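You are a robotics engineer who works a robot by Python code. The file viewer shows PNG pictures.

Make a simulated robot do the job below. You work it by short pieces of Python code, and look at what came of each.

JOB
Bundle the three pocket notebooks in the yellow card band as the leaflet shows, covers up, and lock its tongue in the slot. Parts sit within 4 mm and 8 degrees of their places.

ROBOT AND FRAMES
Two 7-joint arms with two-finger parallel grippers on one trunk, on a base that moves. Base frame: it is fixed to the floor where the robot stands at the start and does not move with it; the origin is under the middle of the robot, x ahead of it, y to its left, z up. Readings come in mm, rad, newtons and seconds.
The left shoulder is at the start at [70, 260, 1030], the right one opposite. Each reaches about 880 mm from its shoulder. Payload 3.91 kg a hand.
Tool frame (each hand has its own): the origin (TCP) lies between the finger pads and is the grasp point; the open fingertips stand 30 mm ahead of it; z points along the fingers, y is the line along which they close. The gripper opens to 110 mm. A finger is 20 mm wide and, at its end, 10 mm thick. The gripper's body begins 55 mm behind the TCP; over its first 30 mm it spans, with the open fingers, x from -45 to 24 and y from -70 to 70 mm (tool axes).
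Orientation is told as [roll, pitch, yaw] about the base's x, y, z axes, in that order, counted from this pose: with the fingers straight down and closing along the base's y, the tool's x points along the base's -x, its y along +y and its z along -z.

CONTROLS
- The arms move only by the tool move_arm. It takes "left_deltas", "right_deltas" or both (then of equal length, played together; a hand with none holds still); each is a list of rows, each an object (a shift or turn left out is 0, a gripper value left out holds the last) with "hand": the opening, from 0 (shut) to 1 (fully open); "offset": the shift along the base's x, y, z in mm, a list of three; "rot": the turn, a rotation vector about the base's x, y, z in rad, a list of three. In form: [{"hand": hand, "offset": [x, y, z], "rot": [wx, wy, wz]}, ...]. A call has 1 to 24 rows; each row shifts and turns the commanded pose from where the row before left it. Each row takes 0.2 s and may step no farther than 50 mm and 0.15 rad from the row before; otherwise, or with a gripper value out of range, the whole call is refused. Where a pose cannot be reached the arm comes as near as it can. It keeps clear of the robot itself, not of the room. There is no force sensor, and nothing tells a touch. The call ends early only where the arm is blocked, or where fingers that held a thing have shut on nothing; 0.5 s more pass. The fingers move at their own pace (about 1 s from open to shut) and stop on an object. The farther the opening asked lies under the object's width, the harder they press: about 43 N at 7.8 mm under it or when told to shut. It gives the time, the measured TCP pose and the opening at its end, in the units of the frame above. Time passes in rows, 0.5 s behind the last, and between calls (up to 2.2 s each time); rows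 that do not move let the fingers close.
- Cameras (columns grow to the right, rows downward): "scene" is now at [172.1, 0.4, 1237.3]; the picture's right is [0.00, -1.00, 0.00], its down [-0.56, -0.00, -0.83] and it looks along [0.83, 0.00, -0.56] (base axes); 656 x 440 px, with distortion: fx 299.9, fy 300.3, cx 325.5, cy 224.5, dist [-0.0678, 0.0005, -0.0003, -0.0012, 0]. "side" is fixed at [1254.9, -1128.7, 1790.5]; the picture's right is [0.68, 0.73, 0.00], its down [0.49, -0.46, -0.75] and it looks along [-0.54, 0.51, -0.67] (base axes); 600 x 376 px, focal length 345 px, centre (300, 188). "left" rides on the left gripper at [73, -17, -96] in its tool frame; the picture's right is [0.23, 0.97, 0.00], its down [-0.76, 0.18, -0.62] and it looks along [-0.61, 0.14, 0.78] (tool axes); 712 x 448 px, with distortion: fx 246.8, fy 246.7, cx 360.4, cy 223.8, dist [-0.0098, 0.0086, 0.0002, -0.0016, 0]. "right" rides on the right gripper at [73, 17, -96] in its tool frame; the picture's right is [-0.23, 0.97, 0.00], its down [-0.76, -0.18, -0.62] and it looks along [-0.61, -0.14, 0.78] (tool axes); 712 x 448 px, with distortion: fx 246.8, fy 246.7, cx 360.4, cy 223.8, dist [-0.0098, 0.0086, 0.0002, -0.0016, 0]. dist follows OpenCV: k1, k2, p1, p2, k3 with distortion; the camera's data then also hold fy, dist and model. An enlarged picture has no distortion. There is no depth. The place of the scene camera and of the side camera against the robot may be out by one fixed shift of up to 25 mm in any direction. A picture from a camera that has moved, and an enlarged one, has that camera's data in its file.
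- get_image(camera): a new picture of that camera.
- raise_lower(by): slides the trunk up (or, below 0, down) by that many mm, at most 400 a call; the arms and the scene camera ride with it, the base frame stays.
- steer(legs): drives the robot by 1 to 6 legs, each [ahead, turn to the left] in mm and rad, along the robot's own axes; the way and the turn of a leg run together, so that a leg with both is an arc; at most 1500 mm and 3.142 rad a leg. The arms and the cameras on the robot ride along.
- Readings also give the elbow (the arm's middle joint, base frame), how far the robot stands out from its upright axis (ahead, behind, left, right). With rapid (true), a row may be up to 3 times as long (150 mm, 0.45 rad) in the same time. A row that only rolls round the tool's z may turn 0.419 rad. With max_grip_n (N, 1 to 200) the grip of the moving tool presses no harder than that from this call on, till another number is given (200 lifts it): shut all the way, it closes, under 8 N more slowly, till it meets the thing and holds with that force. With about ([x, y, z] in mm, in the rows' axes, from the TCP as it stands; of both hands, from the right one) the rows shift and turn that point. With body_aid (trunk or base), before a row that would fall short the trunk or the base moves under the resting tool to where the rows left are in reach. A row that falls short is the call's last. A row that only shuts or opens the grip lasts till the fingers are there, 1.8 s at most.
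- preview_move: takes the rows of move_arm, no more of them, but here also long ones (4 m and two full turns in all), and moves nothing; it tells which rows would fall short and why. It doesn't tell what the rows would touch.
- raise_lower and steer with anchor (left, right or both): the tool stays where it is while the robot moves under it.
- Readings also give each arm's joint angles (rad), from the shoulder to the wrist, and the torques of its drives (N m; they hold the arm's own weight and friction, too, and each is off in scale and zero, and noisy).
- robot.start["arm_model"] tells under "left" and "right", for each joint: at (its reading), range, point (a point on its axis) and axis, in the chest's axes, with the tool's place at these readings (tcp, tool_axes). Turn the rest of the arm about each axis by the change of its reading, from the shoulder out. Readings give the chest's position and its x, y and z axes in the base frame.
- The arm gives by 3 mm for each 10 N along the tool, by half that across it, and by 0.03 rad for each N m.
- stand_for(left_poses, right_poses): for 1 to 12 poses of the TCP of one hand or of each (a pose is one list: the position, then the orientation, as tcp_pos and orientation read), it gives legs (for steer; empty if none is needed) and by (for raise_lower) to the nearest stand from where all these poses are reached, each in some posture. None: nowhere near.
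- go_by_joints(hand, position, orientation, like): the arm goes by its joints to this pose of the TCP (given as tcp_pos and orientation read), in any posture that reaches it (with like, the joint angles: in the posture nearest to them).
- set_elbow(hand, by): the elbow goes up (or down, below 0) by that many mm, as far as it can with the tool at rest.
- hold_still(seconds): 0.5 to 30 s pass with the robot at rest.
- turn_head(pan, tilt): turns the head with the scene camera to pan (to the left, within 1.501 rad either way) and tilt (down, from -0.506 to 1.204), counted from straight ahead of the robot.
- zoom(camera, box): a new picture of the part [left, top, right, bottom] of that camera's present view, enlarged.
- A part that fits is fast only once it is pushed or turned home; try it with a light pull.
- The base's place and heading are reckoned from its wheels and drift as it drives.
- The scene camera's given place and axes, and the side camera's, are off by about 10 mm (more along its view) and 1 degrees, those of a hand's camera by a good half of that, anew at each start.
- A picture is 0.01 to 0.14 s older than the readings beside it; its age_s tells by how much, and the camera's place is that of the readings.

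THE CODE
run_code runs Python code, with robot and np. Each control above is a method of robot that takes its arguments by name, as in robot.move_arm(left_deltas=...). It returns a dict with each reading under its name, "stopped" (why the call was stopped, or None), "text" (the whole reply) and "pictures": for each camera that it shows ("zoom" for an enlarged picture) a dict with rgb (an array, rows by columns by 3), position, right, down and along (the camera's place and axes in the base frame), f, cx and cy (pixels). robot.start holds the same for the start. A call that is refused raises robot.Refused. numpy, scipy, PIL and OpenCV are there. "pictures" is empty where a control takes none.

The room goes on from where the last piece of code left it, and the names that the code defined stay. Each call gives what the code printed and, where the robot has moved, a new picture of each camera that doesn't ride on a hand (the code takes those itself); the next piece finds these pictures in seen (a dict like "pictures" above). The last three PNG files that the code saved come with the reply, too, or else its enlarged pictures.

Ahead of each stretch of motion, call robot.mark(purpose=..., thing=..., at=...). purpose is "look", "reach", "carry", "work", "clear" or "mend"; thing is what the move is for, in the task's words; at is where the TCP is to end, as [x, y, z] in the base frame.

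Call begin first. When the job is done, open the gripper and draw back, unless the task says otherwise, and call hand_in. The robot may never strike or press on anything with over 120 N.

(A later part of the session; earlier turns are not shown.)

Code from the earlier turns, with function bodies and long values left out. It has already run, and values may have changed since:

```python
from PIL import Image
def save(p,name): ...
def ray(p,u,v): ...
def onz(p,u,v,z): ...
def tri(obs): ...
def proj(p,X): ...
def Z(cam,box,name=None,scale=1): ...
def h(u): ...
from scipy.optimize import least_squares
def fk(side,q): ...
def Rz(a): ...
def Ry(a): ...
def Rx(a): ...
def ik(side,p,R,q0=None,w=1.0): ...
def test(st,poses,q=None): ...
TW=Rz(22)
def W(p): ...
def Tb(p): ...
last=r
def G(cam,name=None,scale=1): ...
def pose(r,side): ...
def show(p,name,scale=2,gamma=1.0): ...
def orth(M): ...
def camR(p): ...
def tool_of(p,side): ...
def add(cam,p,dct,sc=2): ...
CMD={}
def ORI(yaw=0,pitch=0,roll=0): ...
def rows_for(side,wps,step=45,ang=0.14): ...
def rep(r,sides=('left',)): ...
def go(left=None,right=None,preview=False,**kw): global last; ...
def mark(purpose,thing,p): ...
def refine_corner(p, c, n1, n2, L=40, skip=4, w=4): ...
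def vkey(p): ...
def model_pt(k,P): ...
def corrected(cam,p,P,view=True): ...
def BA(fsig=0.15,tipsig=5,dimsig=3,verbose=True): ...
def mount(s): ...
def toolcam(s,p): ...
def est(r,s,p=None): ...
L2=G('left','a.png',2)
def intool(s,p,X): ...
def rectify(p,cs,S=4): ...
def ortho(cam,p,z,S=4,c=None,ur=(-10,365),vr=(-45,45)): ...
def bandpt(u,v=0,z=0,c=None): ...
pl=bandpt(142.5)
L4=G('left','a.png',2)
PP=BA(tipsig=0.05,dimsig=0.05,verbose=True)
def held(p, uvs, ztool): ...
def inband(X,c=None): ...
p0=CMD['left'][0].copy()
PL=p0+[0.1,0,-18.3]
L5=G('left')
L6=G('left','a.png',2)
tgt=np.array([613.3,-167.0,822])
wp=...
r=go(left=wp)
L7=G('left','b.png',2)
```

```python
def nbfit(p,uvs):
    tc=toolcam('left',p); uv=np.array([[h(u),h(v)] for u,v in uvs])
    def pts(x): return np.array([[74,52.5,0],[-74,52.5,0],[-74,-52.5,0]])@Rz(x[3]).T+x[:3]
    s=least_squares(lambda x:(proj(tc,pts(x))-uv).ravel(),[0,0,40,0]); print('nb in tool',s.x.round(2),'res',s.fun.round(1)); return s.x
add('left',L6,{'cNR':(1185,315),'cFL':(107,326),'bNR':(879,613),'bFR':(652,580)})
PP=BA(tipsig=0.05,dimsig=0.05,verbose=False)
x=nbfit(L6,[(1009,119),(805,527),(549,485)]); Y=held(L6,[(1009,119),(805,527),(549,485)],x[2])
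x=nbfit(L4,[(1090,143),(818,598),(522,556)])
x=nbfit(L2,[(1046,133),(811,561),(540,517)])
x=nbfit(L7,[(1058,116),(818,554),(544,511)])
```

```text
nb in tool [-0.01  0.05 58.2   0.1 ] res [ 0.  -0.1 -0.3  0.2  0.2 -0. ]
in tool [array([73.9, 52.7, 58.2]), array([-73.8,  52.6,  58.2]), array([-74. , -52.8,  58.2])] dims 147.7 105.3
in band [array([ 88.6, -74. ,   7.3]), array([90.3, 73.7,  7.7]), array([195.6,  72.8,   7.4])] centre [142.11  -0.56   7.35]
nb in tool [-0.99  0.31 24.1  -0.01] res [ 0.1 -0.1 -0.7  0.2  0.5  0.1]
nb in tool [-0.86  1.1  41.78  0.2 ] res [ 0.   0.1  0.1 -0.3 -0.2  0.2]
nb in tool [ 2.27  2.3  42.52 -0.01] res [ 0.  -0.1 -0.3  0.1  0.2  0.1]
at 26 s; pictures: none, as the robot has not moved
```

```python
p0=CMD['left'][0].copy(); tgt=p0+[-2.2,-1.5,-18.4]
mark('reach','pink pocket notebook',tgt)
r=go(left=[dict(p=p0+[-2.2,-1.5,-6],n=1),dict(p=tgt,n=3),dict(g=92,n=1)],max_grip_n=20)
L8=G('left')
assert 103<r['left_gripper_width']<106
p0=CMD['left'][0].copy(); tgt=PL+[0,0,8+12]
mark('carry','pink pocket notebook',PL+[0,0,8])
wp=[dict(p=p0+[0,0,8],n=1),dict(p=p0+[12,-3,26],n=1),dict(p=[740,-225,842],n=3),dict(p=tgt+[-18,16,22],n=4),dict(p=tgt+[-3,3,11],n=1),dict(p=tgt,n=1,R=ORI(88.8))]
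r=go(left=wp)
L9=G('left','a.png',2); est(r,'left',L9)
z2=Z('side',[408,170,516,238],'c.png',2)
```

```text
left cmd [ 611.1 -168.5  803.6] read [ 611.1 -166.4  804.6] roterr [ 0.001 -0.002 -0.002] w 104.3 q [1.401, 0.525, -2.206, 2.253, -1.063, -0.555, -1.58] tq [14.3, 0.99, 4.52, 3.22, 0.16, -0.29, 0.01] elb [ 695.   31. 1172.]
stopped: None chest [ 292.6 -394.8 1247.4] t 28.3
left cmd [ 893.9 -364.4  813.7] read [ 725.7 -217.5  841.3] roterr [ 0.003 -0.002 -0.055] w 91.5 q [1.543, 0.4, -2.101, 1.955, -1.073, -0.222, -1.703] tq [17.63, -0.02, 5.05, 1.81, -0.06, -0.23, 0.09] elb [ 723.  -16. 1224.]
stopped: stopped in row 5 (left hand): the held thing left the tool; the commanded pose is now the measured one chest [ 292.  -394.3 1249.3] t 29.8
time_s: 29.8
left_tcp_pos: [754.3, 70.2, 841.3]
left_orientation: [-0.002, -0.003, 1.879]
left_gripper_width: 91.5
left_joint angles: [1.543, 0.4, -2.101, 1.955, -1.073, -0.222, -1.703]
left_joint torques: [17.63, -0.02, 5.05, 1.81, -0.06, -0.23, 0.09]
left_elbow: [676.6, 256.3, 1224.2]
right_tcp_pos: [805.5, -259.9, 1198.5]
right_orientation: [0.002, -0.003, 0.374]
right_gripper_width: 109.9
right_joint angles: [2.285, 0.442, -1.607, 2.313, -1.299, 0.651, -2.761]
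right_joint torques: [10.43, -0.66, 3.74, -4.32, 0.16, -0.04, -0.14]
right_elbow: [881.1, -498.9, 1480.5]
left joints allow a turn about the tool's z of: [1.396, -4.712]
trunk travel left (down, up): [-758.0, 182.0]
robot x, y, heading: [418.9, -254.5, 0.374]
stands out: [499.0, 284.0, 458.0, 457.0]
chest position: [418.4, -256.2, 1249.3]
chest axes: [[0.9301, 0.3674, 0.0002], [-0.3674, 0.9301, -0.0006], [-0.0004, 0.0004, 1.0]]
head pan, tilt: [0.002, 1.101]
stopped in row 5 (left hand): the held thing left the tool; the commanded pose is now the measured one
 fk [ 725.  -218.4  842.8] [ 0.002 -0.004 -0.054]
 cam [ 725.2 -219.2  840.4] [ 0.004 -0.004 -0.054]
at 30 s; pictures: scene, side, a.png, c.png
```

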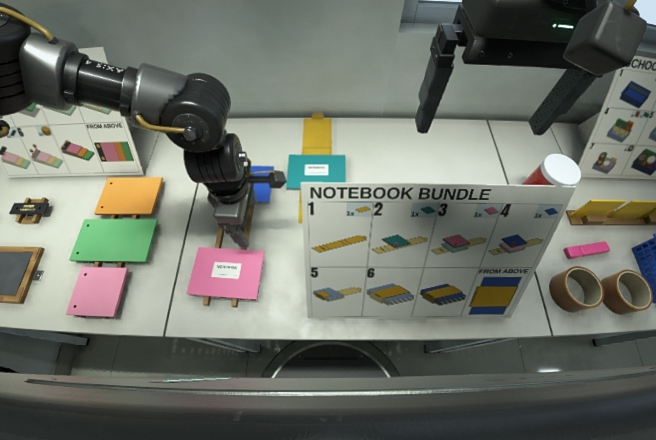

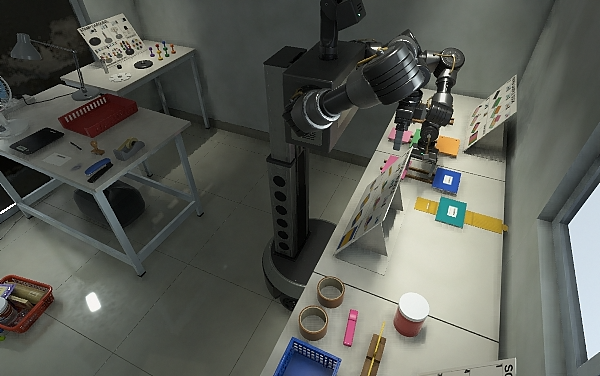

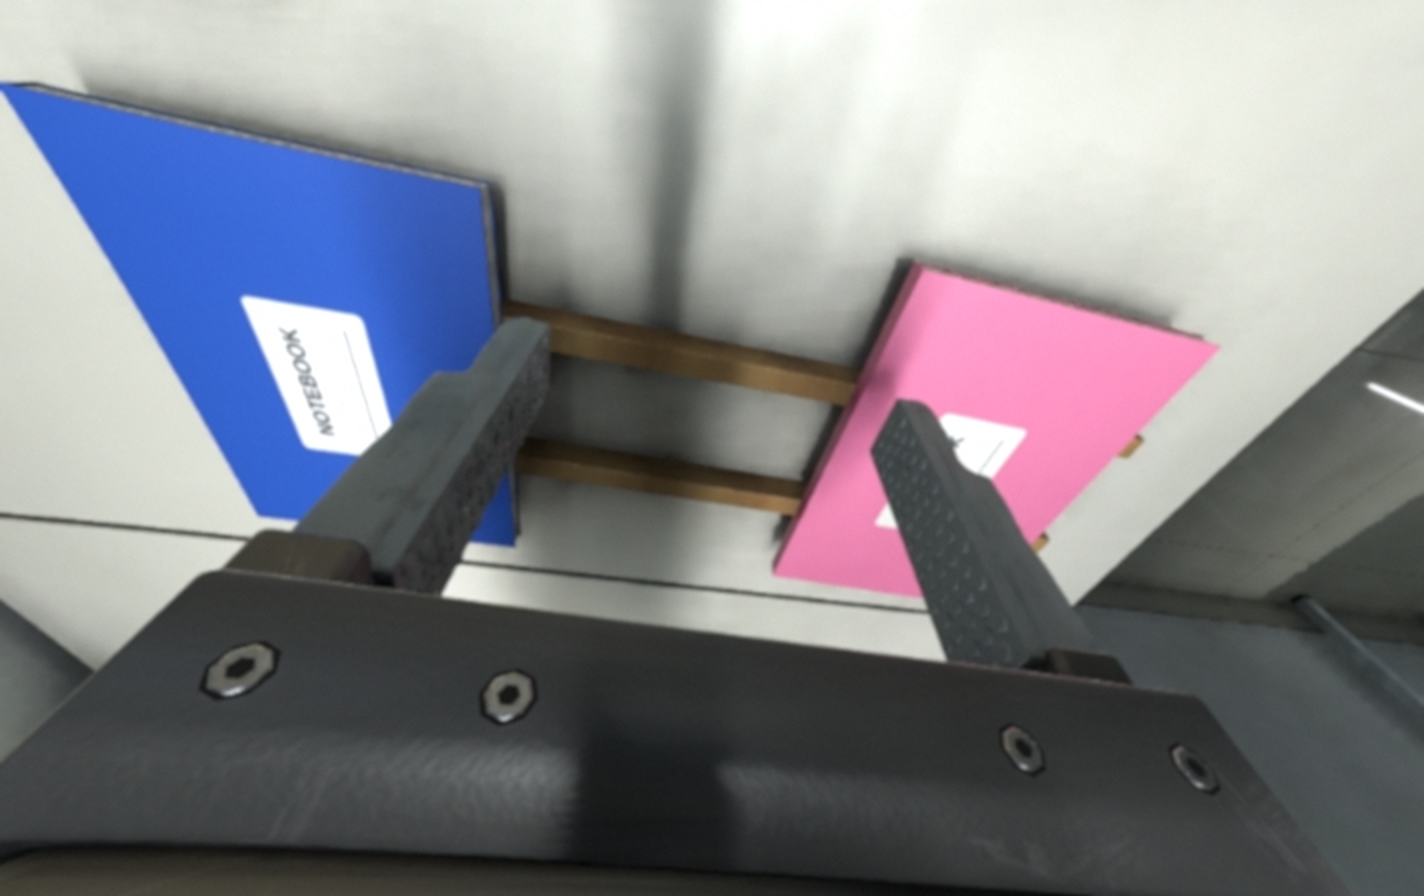

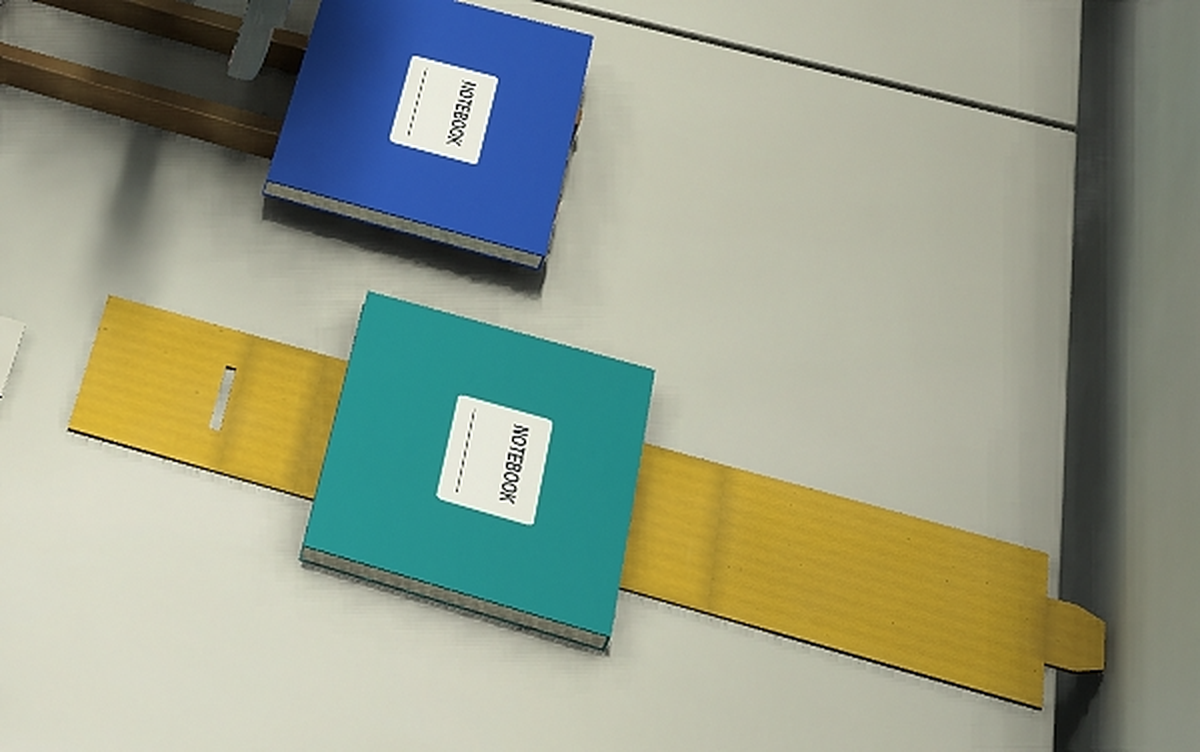

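```python
def resync(s):
    t2,R2,_=fk(s,last[s+'_joint angles']); C=orth(np.array(last['chest axes']).T); p,R=pose(last,s)
    CMD[s]=[Tb((p+C@t2+last['chest position'])/2),TW.T@R]; print('resync',s,CMD[s][0].round(1))
resync('left')
show(L8,'a.png')
f1=Z('left',[190,145,310,220],'b.png',2); f2=Z('left',[395,185,515,260],'c.png',2)
```

```text
resync left [ 725.3 -218.   842.1]
at 30 s; pictures: a.png, b.png, c.png
```

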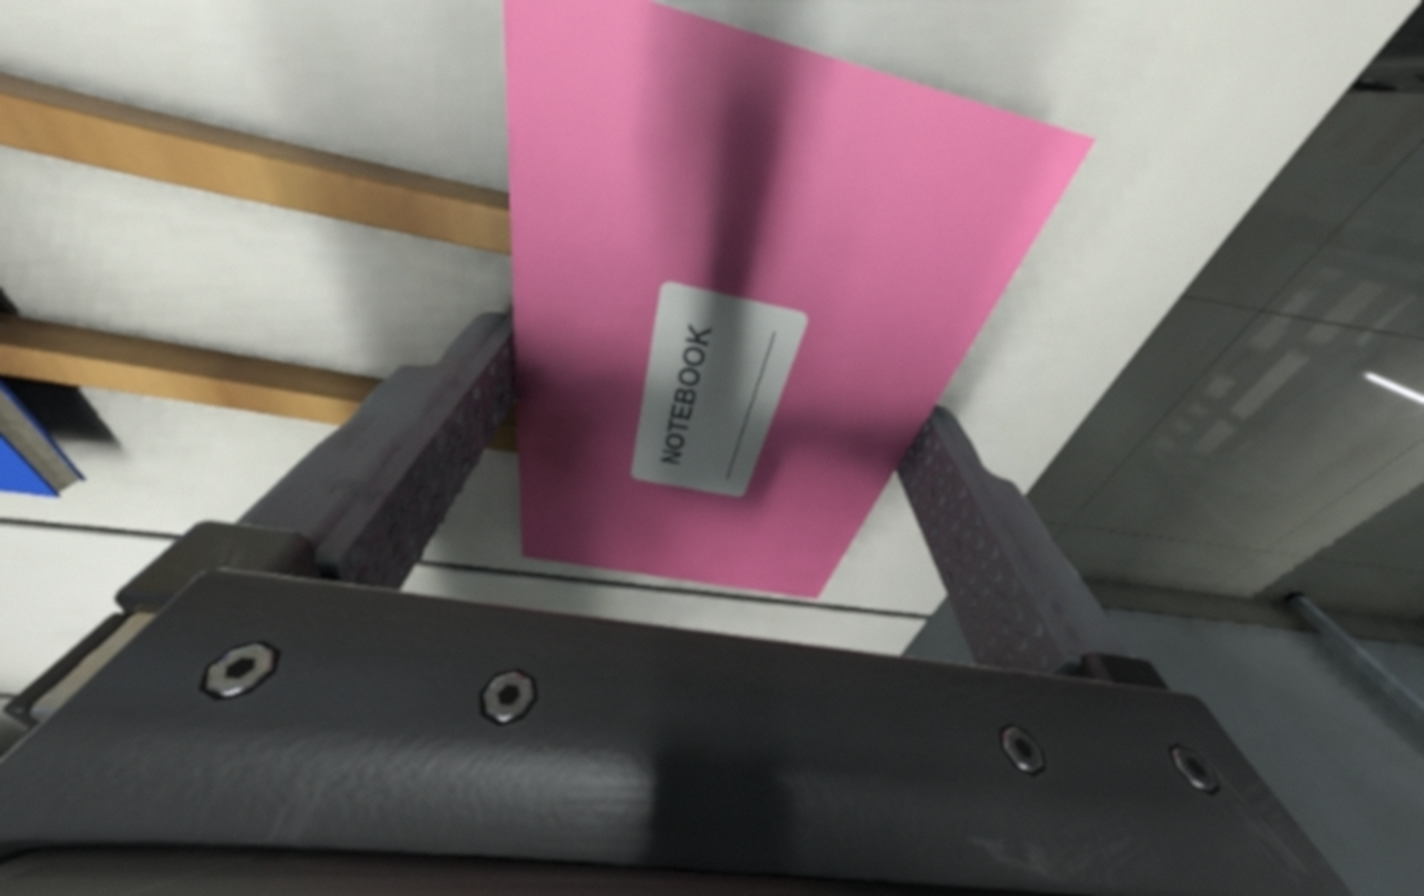

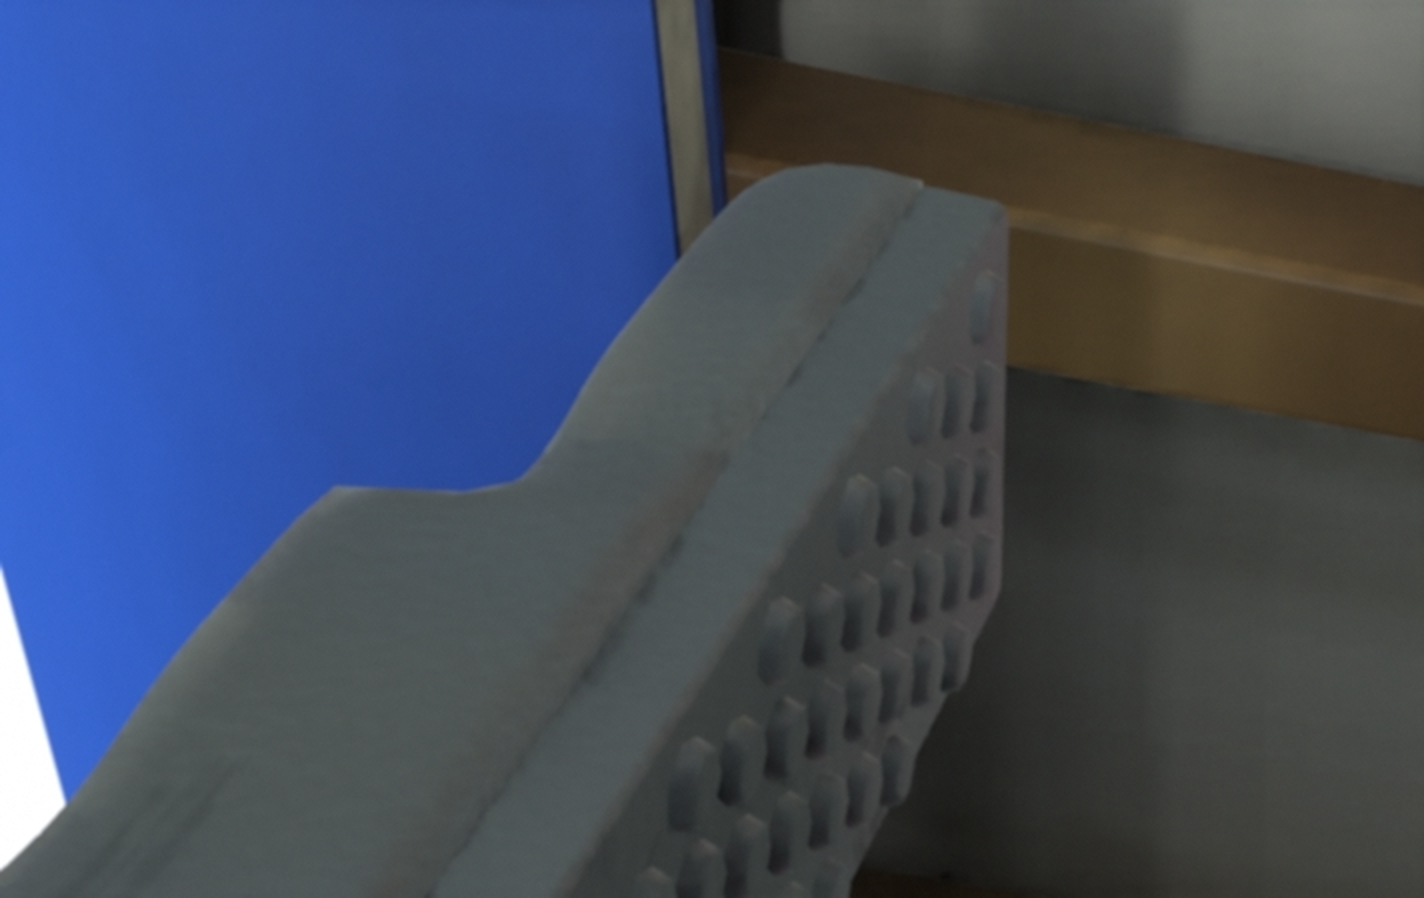

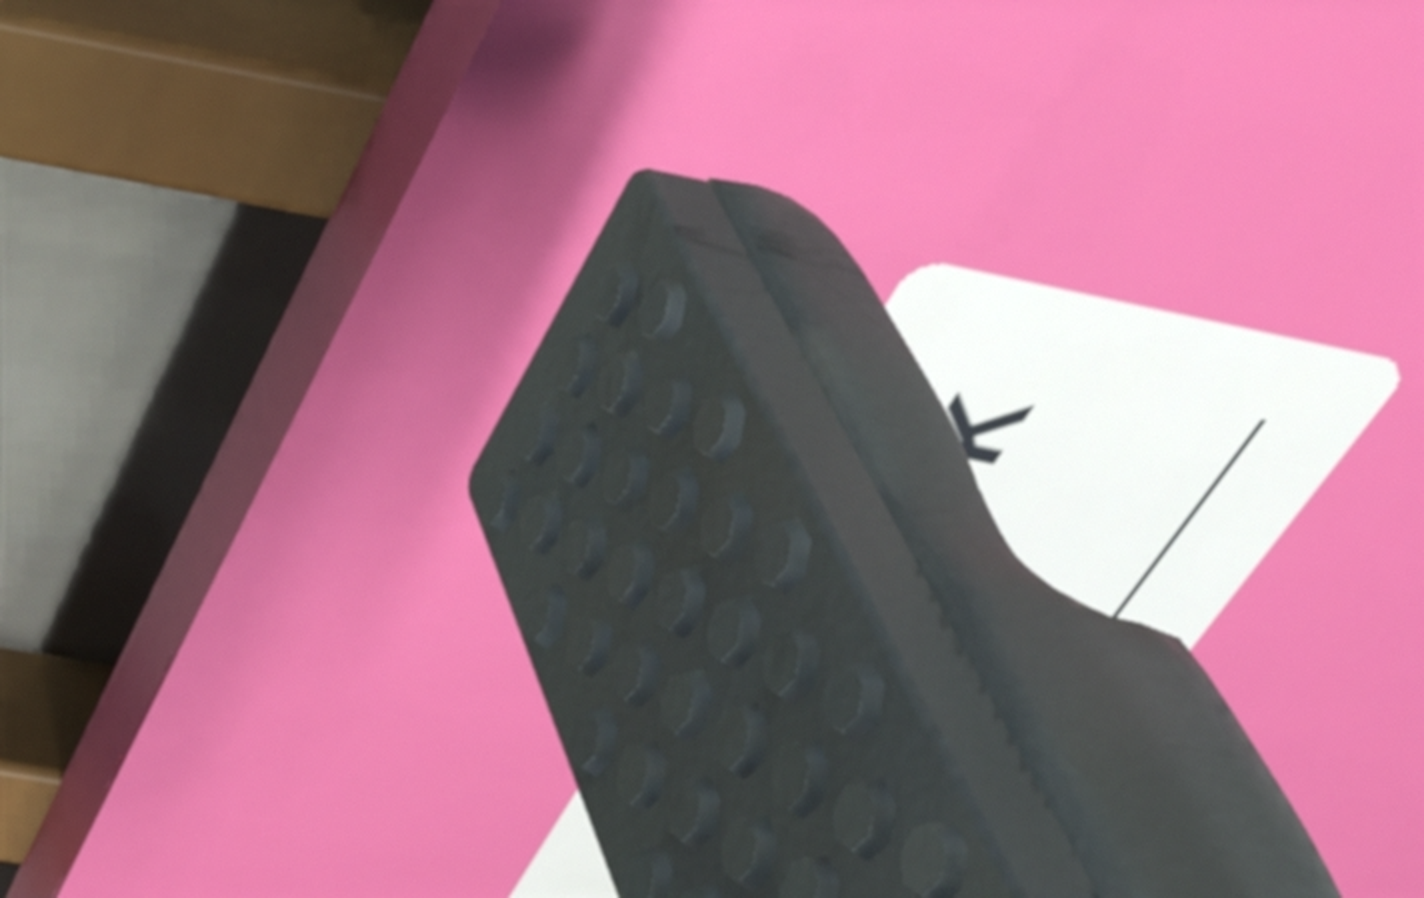

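```python
add('left',L9,{'bNR':(481,189),'bNL':(515,547),'bFL':(258,515)})
PP=BA(tipsig=0.05,dimsig=0.05,verbose=False)
tc=toolcam('left',f1); print(onz(tc,h(1008),h(203),30),onz(tc,h(1002),h(598),30))
tc=toolcam('left',f2); print(onz(tc,h(636),h(166),30),onz(tc,h(465),h(484),30))
q=corrected('left',L9,PP); X=[onz(q,h(u),h(v),PP['nz'][0]) for u,v in[(921,268),(1221,348),(774,573)]]
c=(X[1]+X[2])/2; d=X[2]-X[0]; yaw=np.degrees(np.arctan2(d[1],d[0])); print(X,c,yaw,np.linalg.norm(d),np.linalg.norm(X[1]-X[0]))
tgt=np.array([c[0],c[1]-1,820])
mark('mend','pink pocket notebook',tgt-[0,0,18])
r=go(left=[dict(p=tgt+[12,-5,14],n=4,g=110,R=ORI(yaw)),dict(p=tgt,n=2)])
L10=G('left','a.png',2); est(r,'left',L10)
```

```text
[  9.651 -46.243  30.   ] [ -9.923 -46.147  30.   ]
[ 9.655 46.158 30.   ] [-9.684 46.242 30.   ]
[array([ 673.367, -251.31 ,  779.468]), array([ 567.892, -242.481,  779.468]), array([ 683.842, -105.455,  779.468])] [ 625.867 -173.968  779.468] 85.89237617959081 146.23044385777249 105.84426021622545
left cmd [ 625.9 -175.   820. ] read [ 627.  -175.9  820.2] roterr [ 0.003 -0.004 -0.004] w 110.1 q [1.443, 0.503, -2.173, 2.25, -1.096, -0.494, -1.548] tq [14.71, 0.11, 4.32, 3.05, -0.03, -0.14, 0.07] elb [ 702.   21. 1186.]
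stopped: None chest [ 292.3 -394.7 1249.3] t 31.9
 fk [ 625.6 -176.1  820.8] [ 0.003 -0.003 -0.004]
 cam [ 626.8 -177.   819.7] [ 0.003 -0.004 -0.003]
at 32 s; pictures: scene, side, a.png
```

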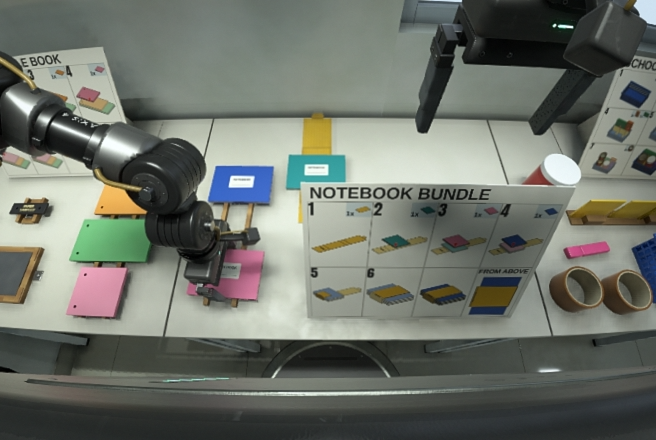

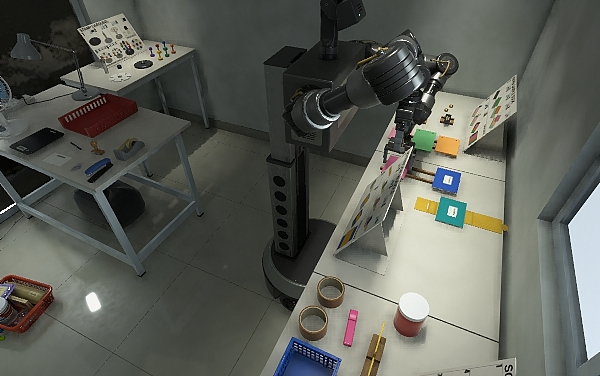

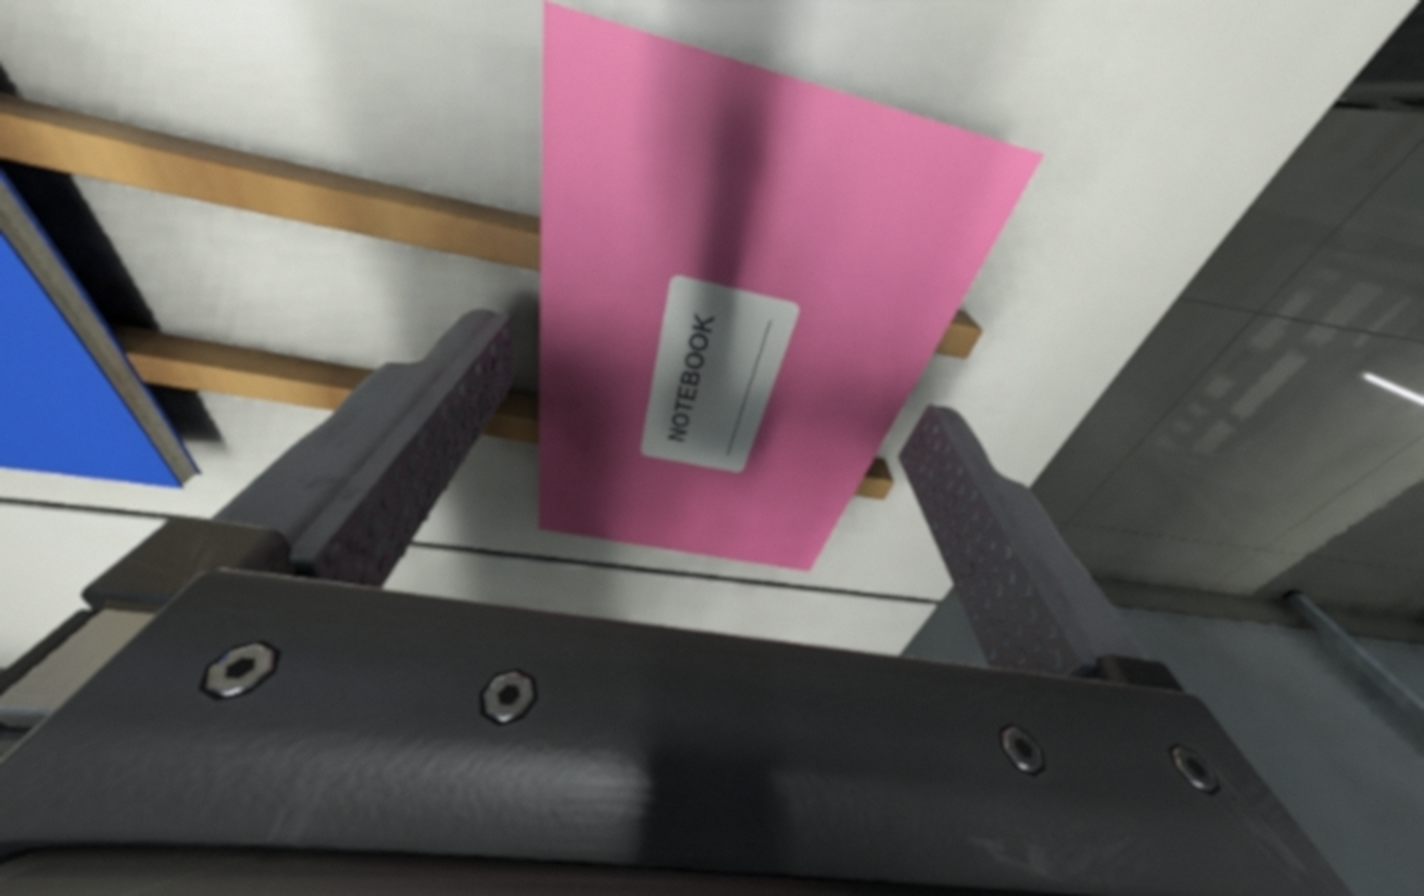

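```python
x=nbfit(L10,[(1044,155),(810,571),(538,528)])
p0=CMD['left'][0].copy(); d=CMD['left'][1]@np.array([x[0],x[1]-0.3,x[2]-22.0]); print(d)
tgt=p0+d
mark('mend','pink pocket notebook',tgt)
r=go(left=[dict(p=p0+[d[0],d[1],-5],n=1),dict(p=tgt,n=3),dict(g=92,n=1)],max_grip_n=30)
L11=G('left','a.png',2)
```

```text
nb in tool [-4.32  1.61 39.47  0.42] res [ 0.1 -0.  -0.3 -0.1  0.2  0.1]
[ -0.995   4.402 -17.474]
left cmd [ 624.9 -170.6  802.5] read [ 625.1 -172.1  802.6] roterr [ 0.003 -0.002 -0.004] w 103.9 q [1.412, 0.51, -2.197, 2.208, -1.052, -0.517, -1.606] tq [15.1, 0.87, 4.47, 3.44, 0.18, -0.31, 0.05] elb [ 702.   25. 1173.]
stopped: None chest [ 292.3 -394.8 1248.9] t 33.7
at 34 s; pictures: scene, side, a.png
```

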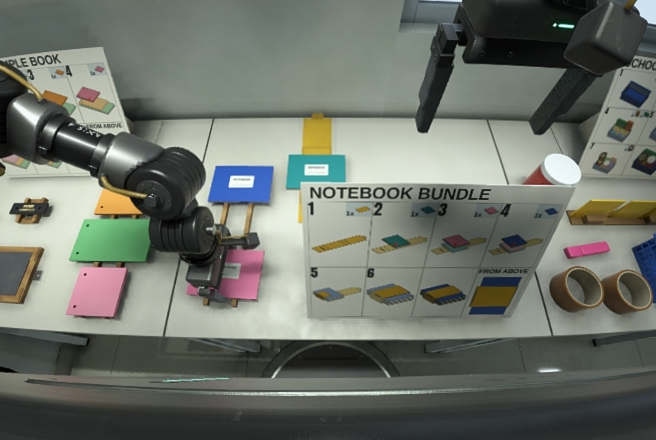

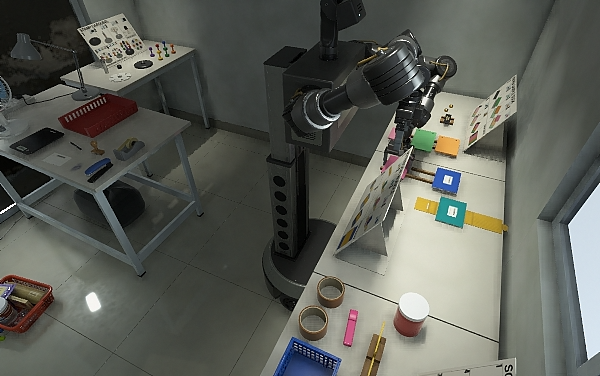

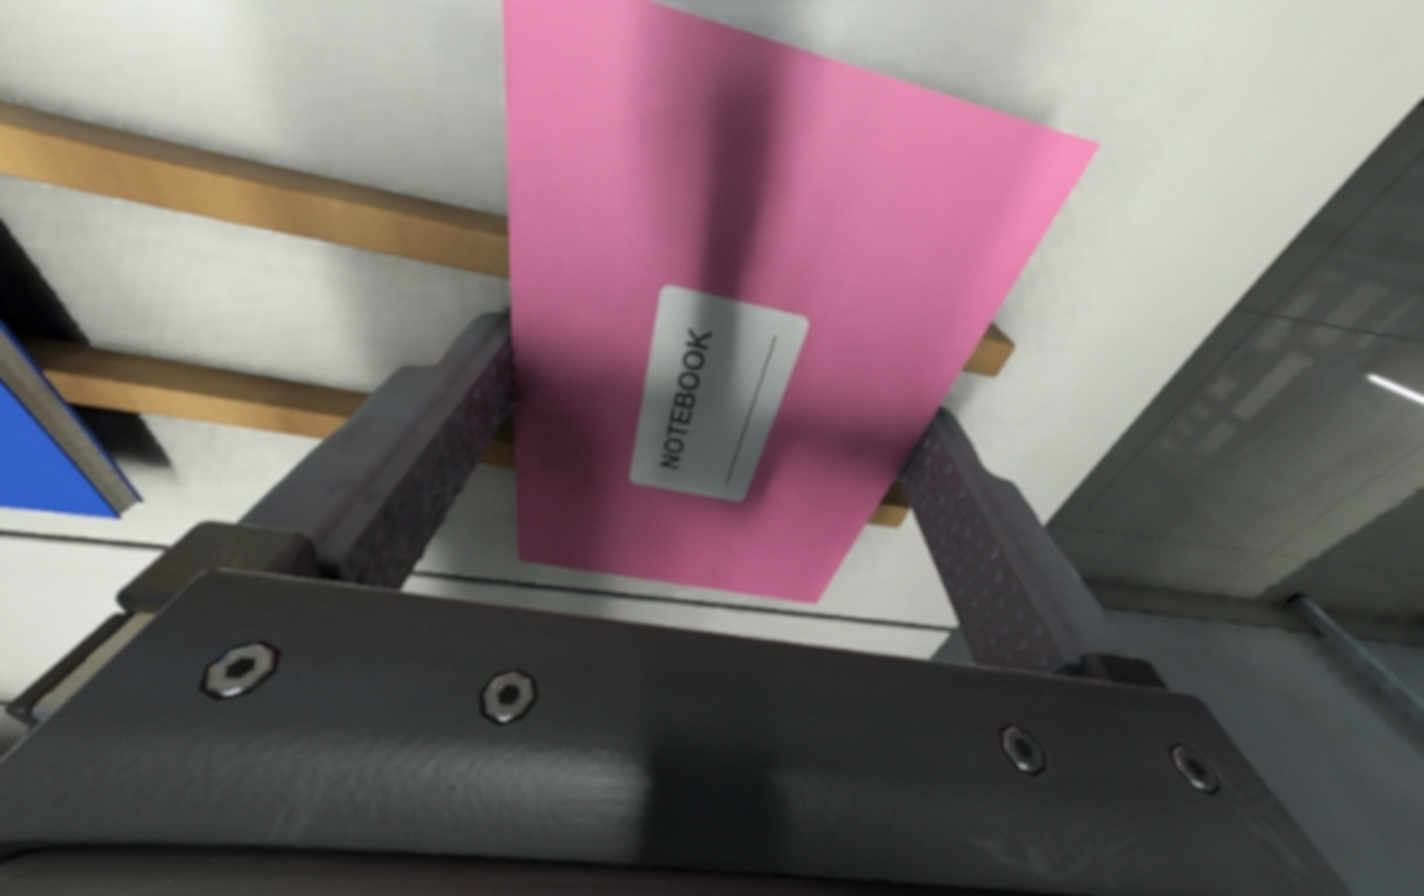

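```python
x=nbfit(L11,[(1100,145),(817,603),(518,560)])
p0=CMD['left'][0].copy(); tgt=PL+[-1,0,8+11]
mark('carry','pink pocket notebook',PL+[-1,0,7])
wp=[dict(p=p0+[0,0,4],n=1),dict(p=p0+[0,0,13],n=1),dict(p=p0+[5,-1,24],n=1),dict(p=p0+[22,-8,33],n=1),dict(p=[740,-228,840],n=3),dict(p=tgt+[-18,16,22],n=5,R=ORI(88.4)),dict(p=tgt+[-3,3,11],n=1),dict(p=tgt,n=1)]
r=go(left=wp)
if r['stopped']: resync('left')
L12=G('left','a.png',2); est(r,'left',L12)
z2=Z('side',[408,170,516,238],'c.png',2)
```

```text
nb in tool [-0.55  0.25 21.81  0.41] res [ 0.  -0.1 -0.5  0.3  0.4 -0.1]
left cmd [ 892.9 -364.4  812.7] read [ 892.4 -367.2  813.3] roterr [-0.    -0.006 -0.004] w 103.9 q [1.431, -0.164, -2.159, 0.808, -1.049, 0.265, -2.08] tq [22.38, -0.6, 4.11, -1.7, 0.16, -0.22, 0.13] elb [ 725. -224. 1182.]
stopped: None chest [ 292.1 -396.  1249. ] t 36.9
 fk [ 892.3 -368.   813. ] [ 0.001 -0.006 -0.005]
 cam [ 895.3 -366.4  812.7] [-0.002 -0.005 -0.005]
at 37 s; pictures: scene, side, a.png, c.png
```

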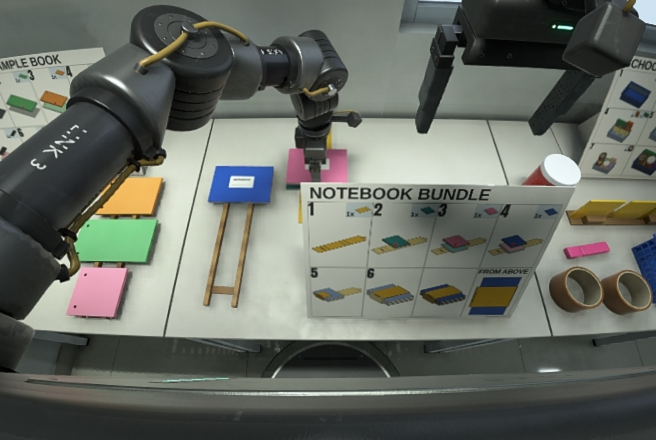

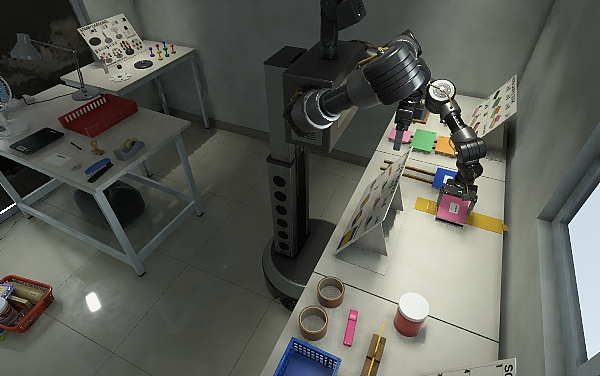

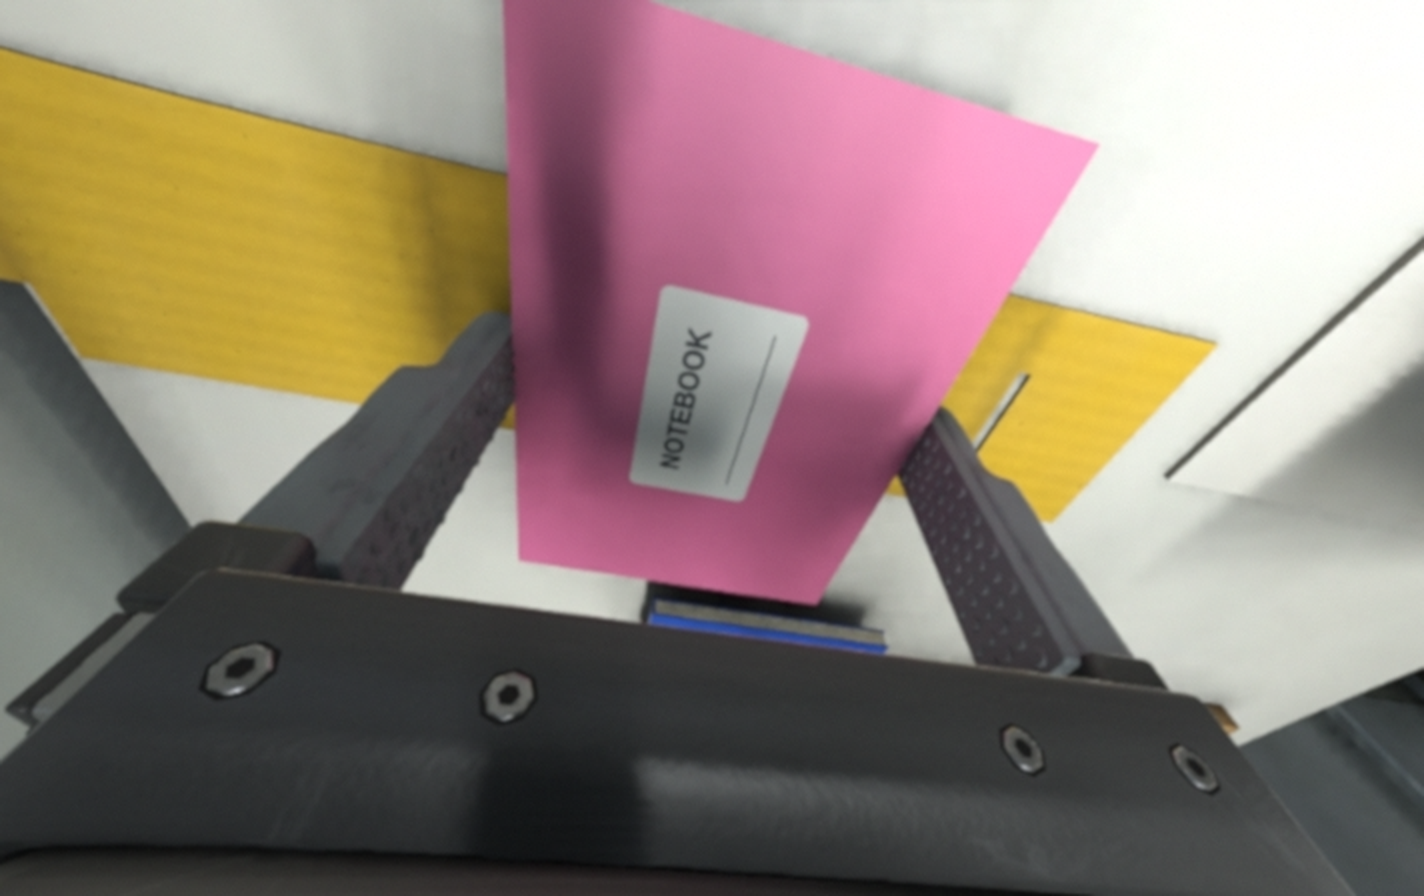

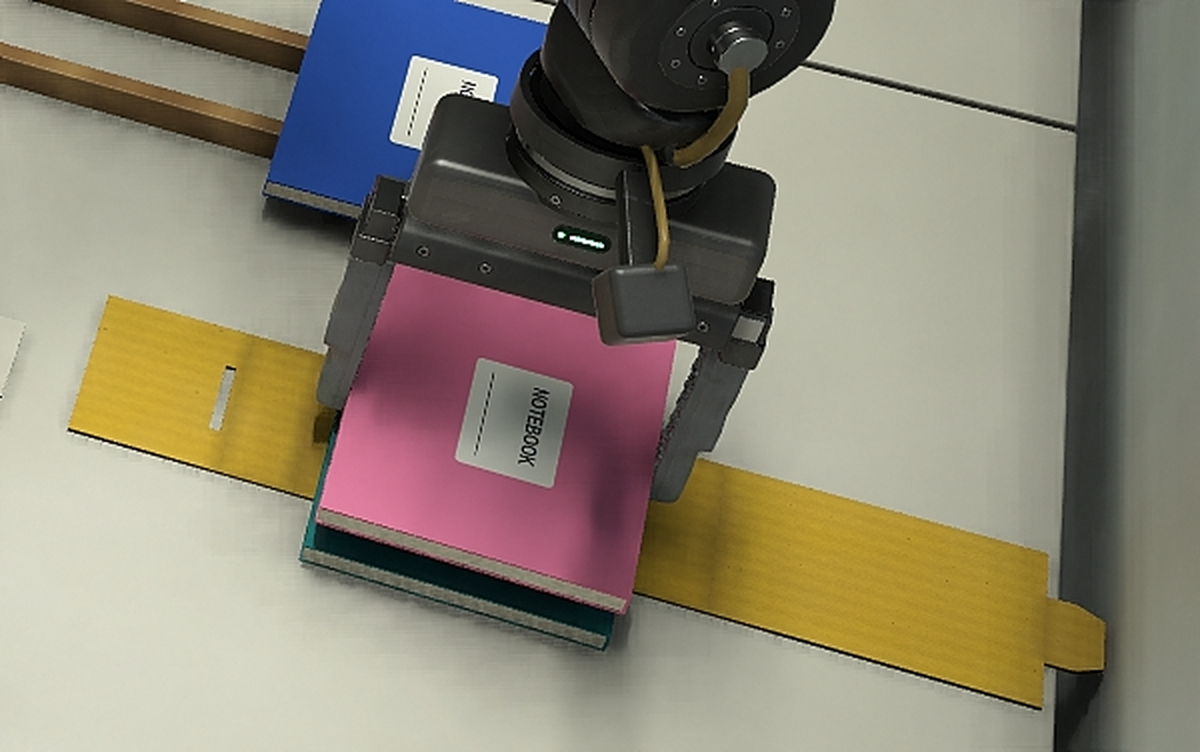

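```python
add('left',L12,{'cNR':(1217,344),'cNL':(1053,522),'cFL':(82,357),'bNR':(888,647),'bFR':(649,615)})
PP=BA(tipsig=0.05,dimsig=0.05,verbose=False)
Y=held(L12,[(1100,145),(817,603),(518,560)],21.8)
for k in('nb_b','nz','bz','band','bd','m_left','tip'): print(k,PP[k])
```

```text
in tool [array([73. , 53.2, 21.8]), array([-74.3,  52.4,  21.8]), array([-74.2, -52.9,  21.8])] dims 147.3 105.3
in band [array([ 89.4, -76.1,  30.5]), array([92.4, 71.2, 30.1]), array([197.7,  69.4,  30.5])] centre [143.56  -3.33  30.49]
nb_b [ 852.169 -180.245   -2.151]
nz [779.483]
bz [759.754]
band [ 750.633 -361.084   -1.019]
bd [334.673  79.355]
m_left [-1.038 -6.186 12.188 -0.317  0.839 -2.9  ]
tip [29.999 55.401  9.652]
at 37 s; pictures: none, as the robot has not moved
```

```python
p0=CMD['left'][0].copy(); PL2=p0+[-0.9,3.0,-14.5]
mark('carry','pink pocket notebook',PL2)
r=go(left=[dict(p=PL2+[0,0,7],n=1,R=ORI(89.4)),dict(p=PL2,n=2)])
L13=G('left'); est(r,'left',L13)
mark('clear','pink pocket notebook',PL2+[0,0,30])
r=go(left=[dict(g=110,n=1),dict(p=PL2+[0,0,11],n=1),dict(p=PL2+[0,0,32],n=1)])
L14=G('left','a.png',2)
tgt=np.array([852.2,-179.5,820])
wp=[dict(p=tgt+[3,-16,14],n=4,R=ORI(88.0)),dict(p=tgt+[0,-2,8],n=1),dict(p=tgt,n=1)]
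mark('reach','blue pocket notebook',tgt-[0,0,18])
r=go(left=wp)
L15=G('left','b.png',2); est(r,'left',L15)
z2=Z('side',[408,170,516,238],'c.png',2)
```

```text
left cmd [ 892.  -361.4  798.2] read [ 892.2 -364.3  800.4] roterr [ 0.002 -0.001 -0.   ] w 103.9 q [1.401, -0.171, -2.175, 0.764, -1.037, 0.274, -2.082] tq [19.54, -0.97, 3.34, -1.13, 0.33, -0.35, 0.16] elb [ 723. -229. 1170.]
stopped: None chest [ 293.3 -394.5 1248.3] t 38.0
 fk [ 893.6 -361.9  798.9] [ 0.002 -0.001 -0.   ]
 cam [ 892.2 -364.8  800. ] [ 0.002 -0.001  0.001]
left cmd [ 892.  -361.4  830.2] read [ 892.5 -363.   829.4] roterr [ 0.002 -0.002 -0.   ] w 109.9 q [1.464, -0.133, -2.129, 0.871, -1.073, 0.253, -2.046] tq [21.7, -1.35, 4.1, -1.09, 0.0, -0.11, 0.01] elb [ 730. -216. 1194.]
stopped: None chest [ 293.6 -394.6 1248.1] t 39.2
left cmd [ 852.2 -179.5  820. ] read [ 853.2 -182.5  817.9] roterr [0.002 0.003 0.001] w 109.9 q [1.51, 0.363, -2.124, 1.401, -0.995, 0.037, -2.103] tq [20.61, -0.3, 5.75, -0.15, -0.01, -0.14, 0.08] elb [ 731.  -28. 1208.]
stopped: None chest [ 293.9 -394.4 1248.1] t 40.9
 fk [ 854.3 -180.6  817. ] [-0.     0.001  0.001]
 cam [ 853.7 -182.3  818.8] [-0.002  0.002  0.001]
at 41 s; pictures: scene, side, a.png, b.png, c.png
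```

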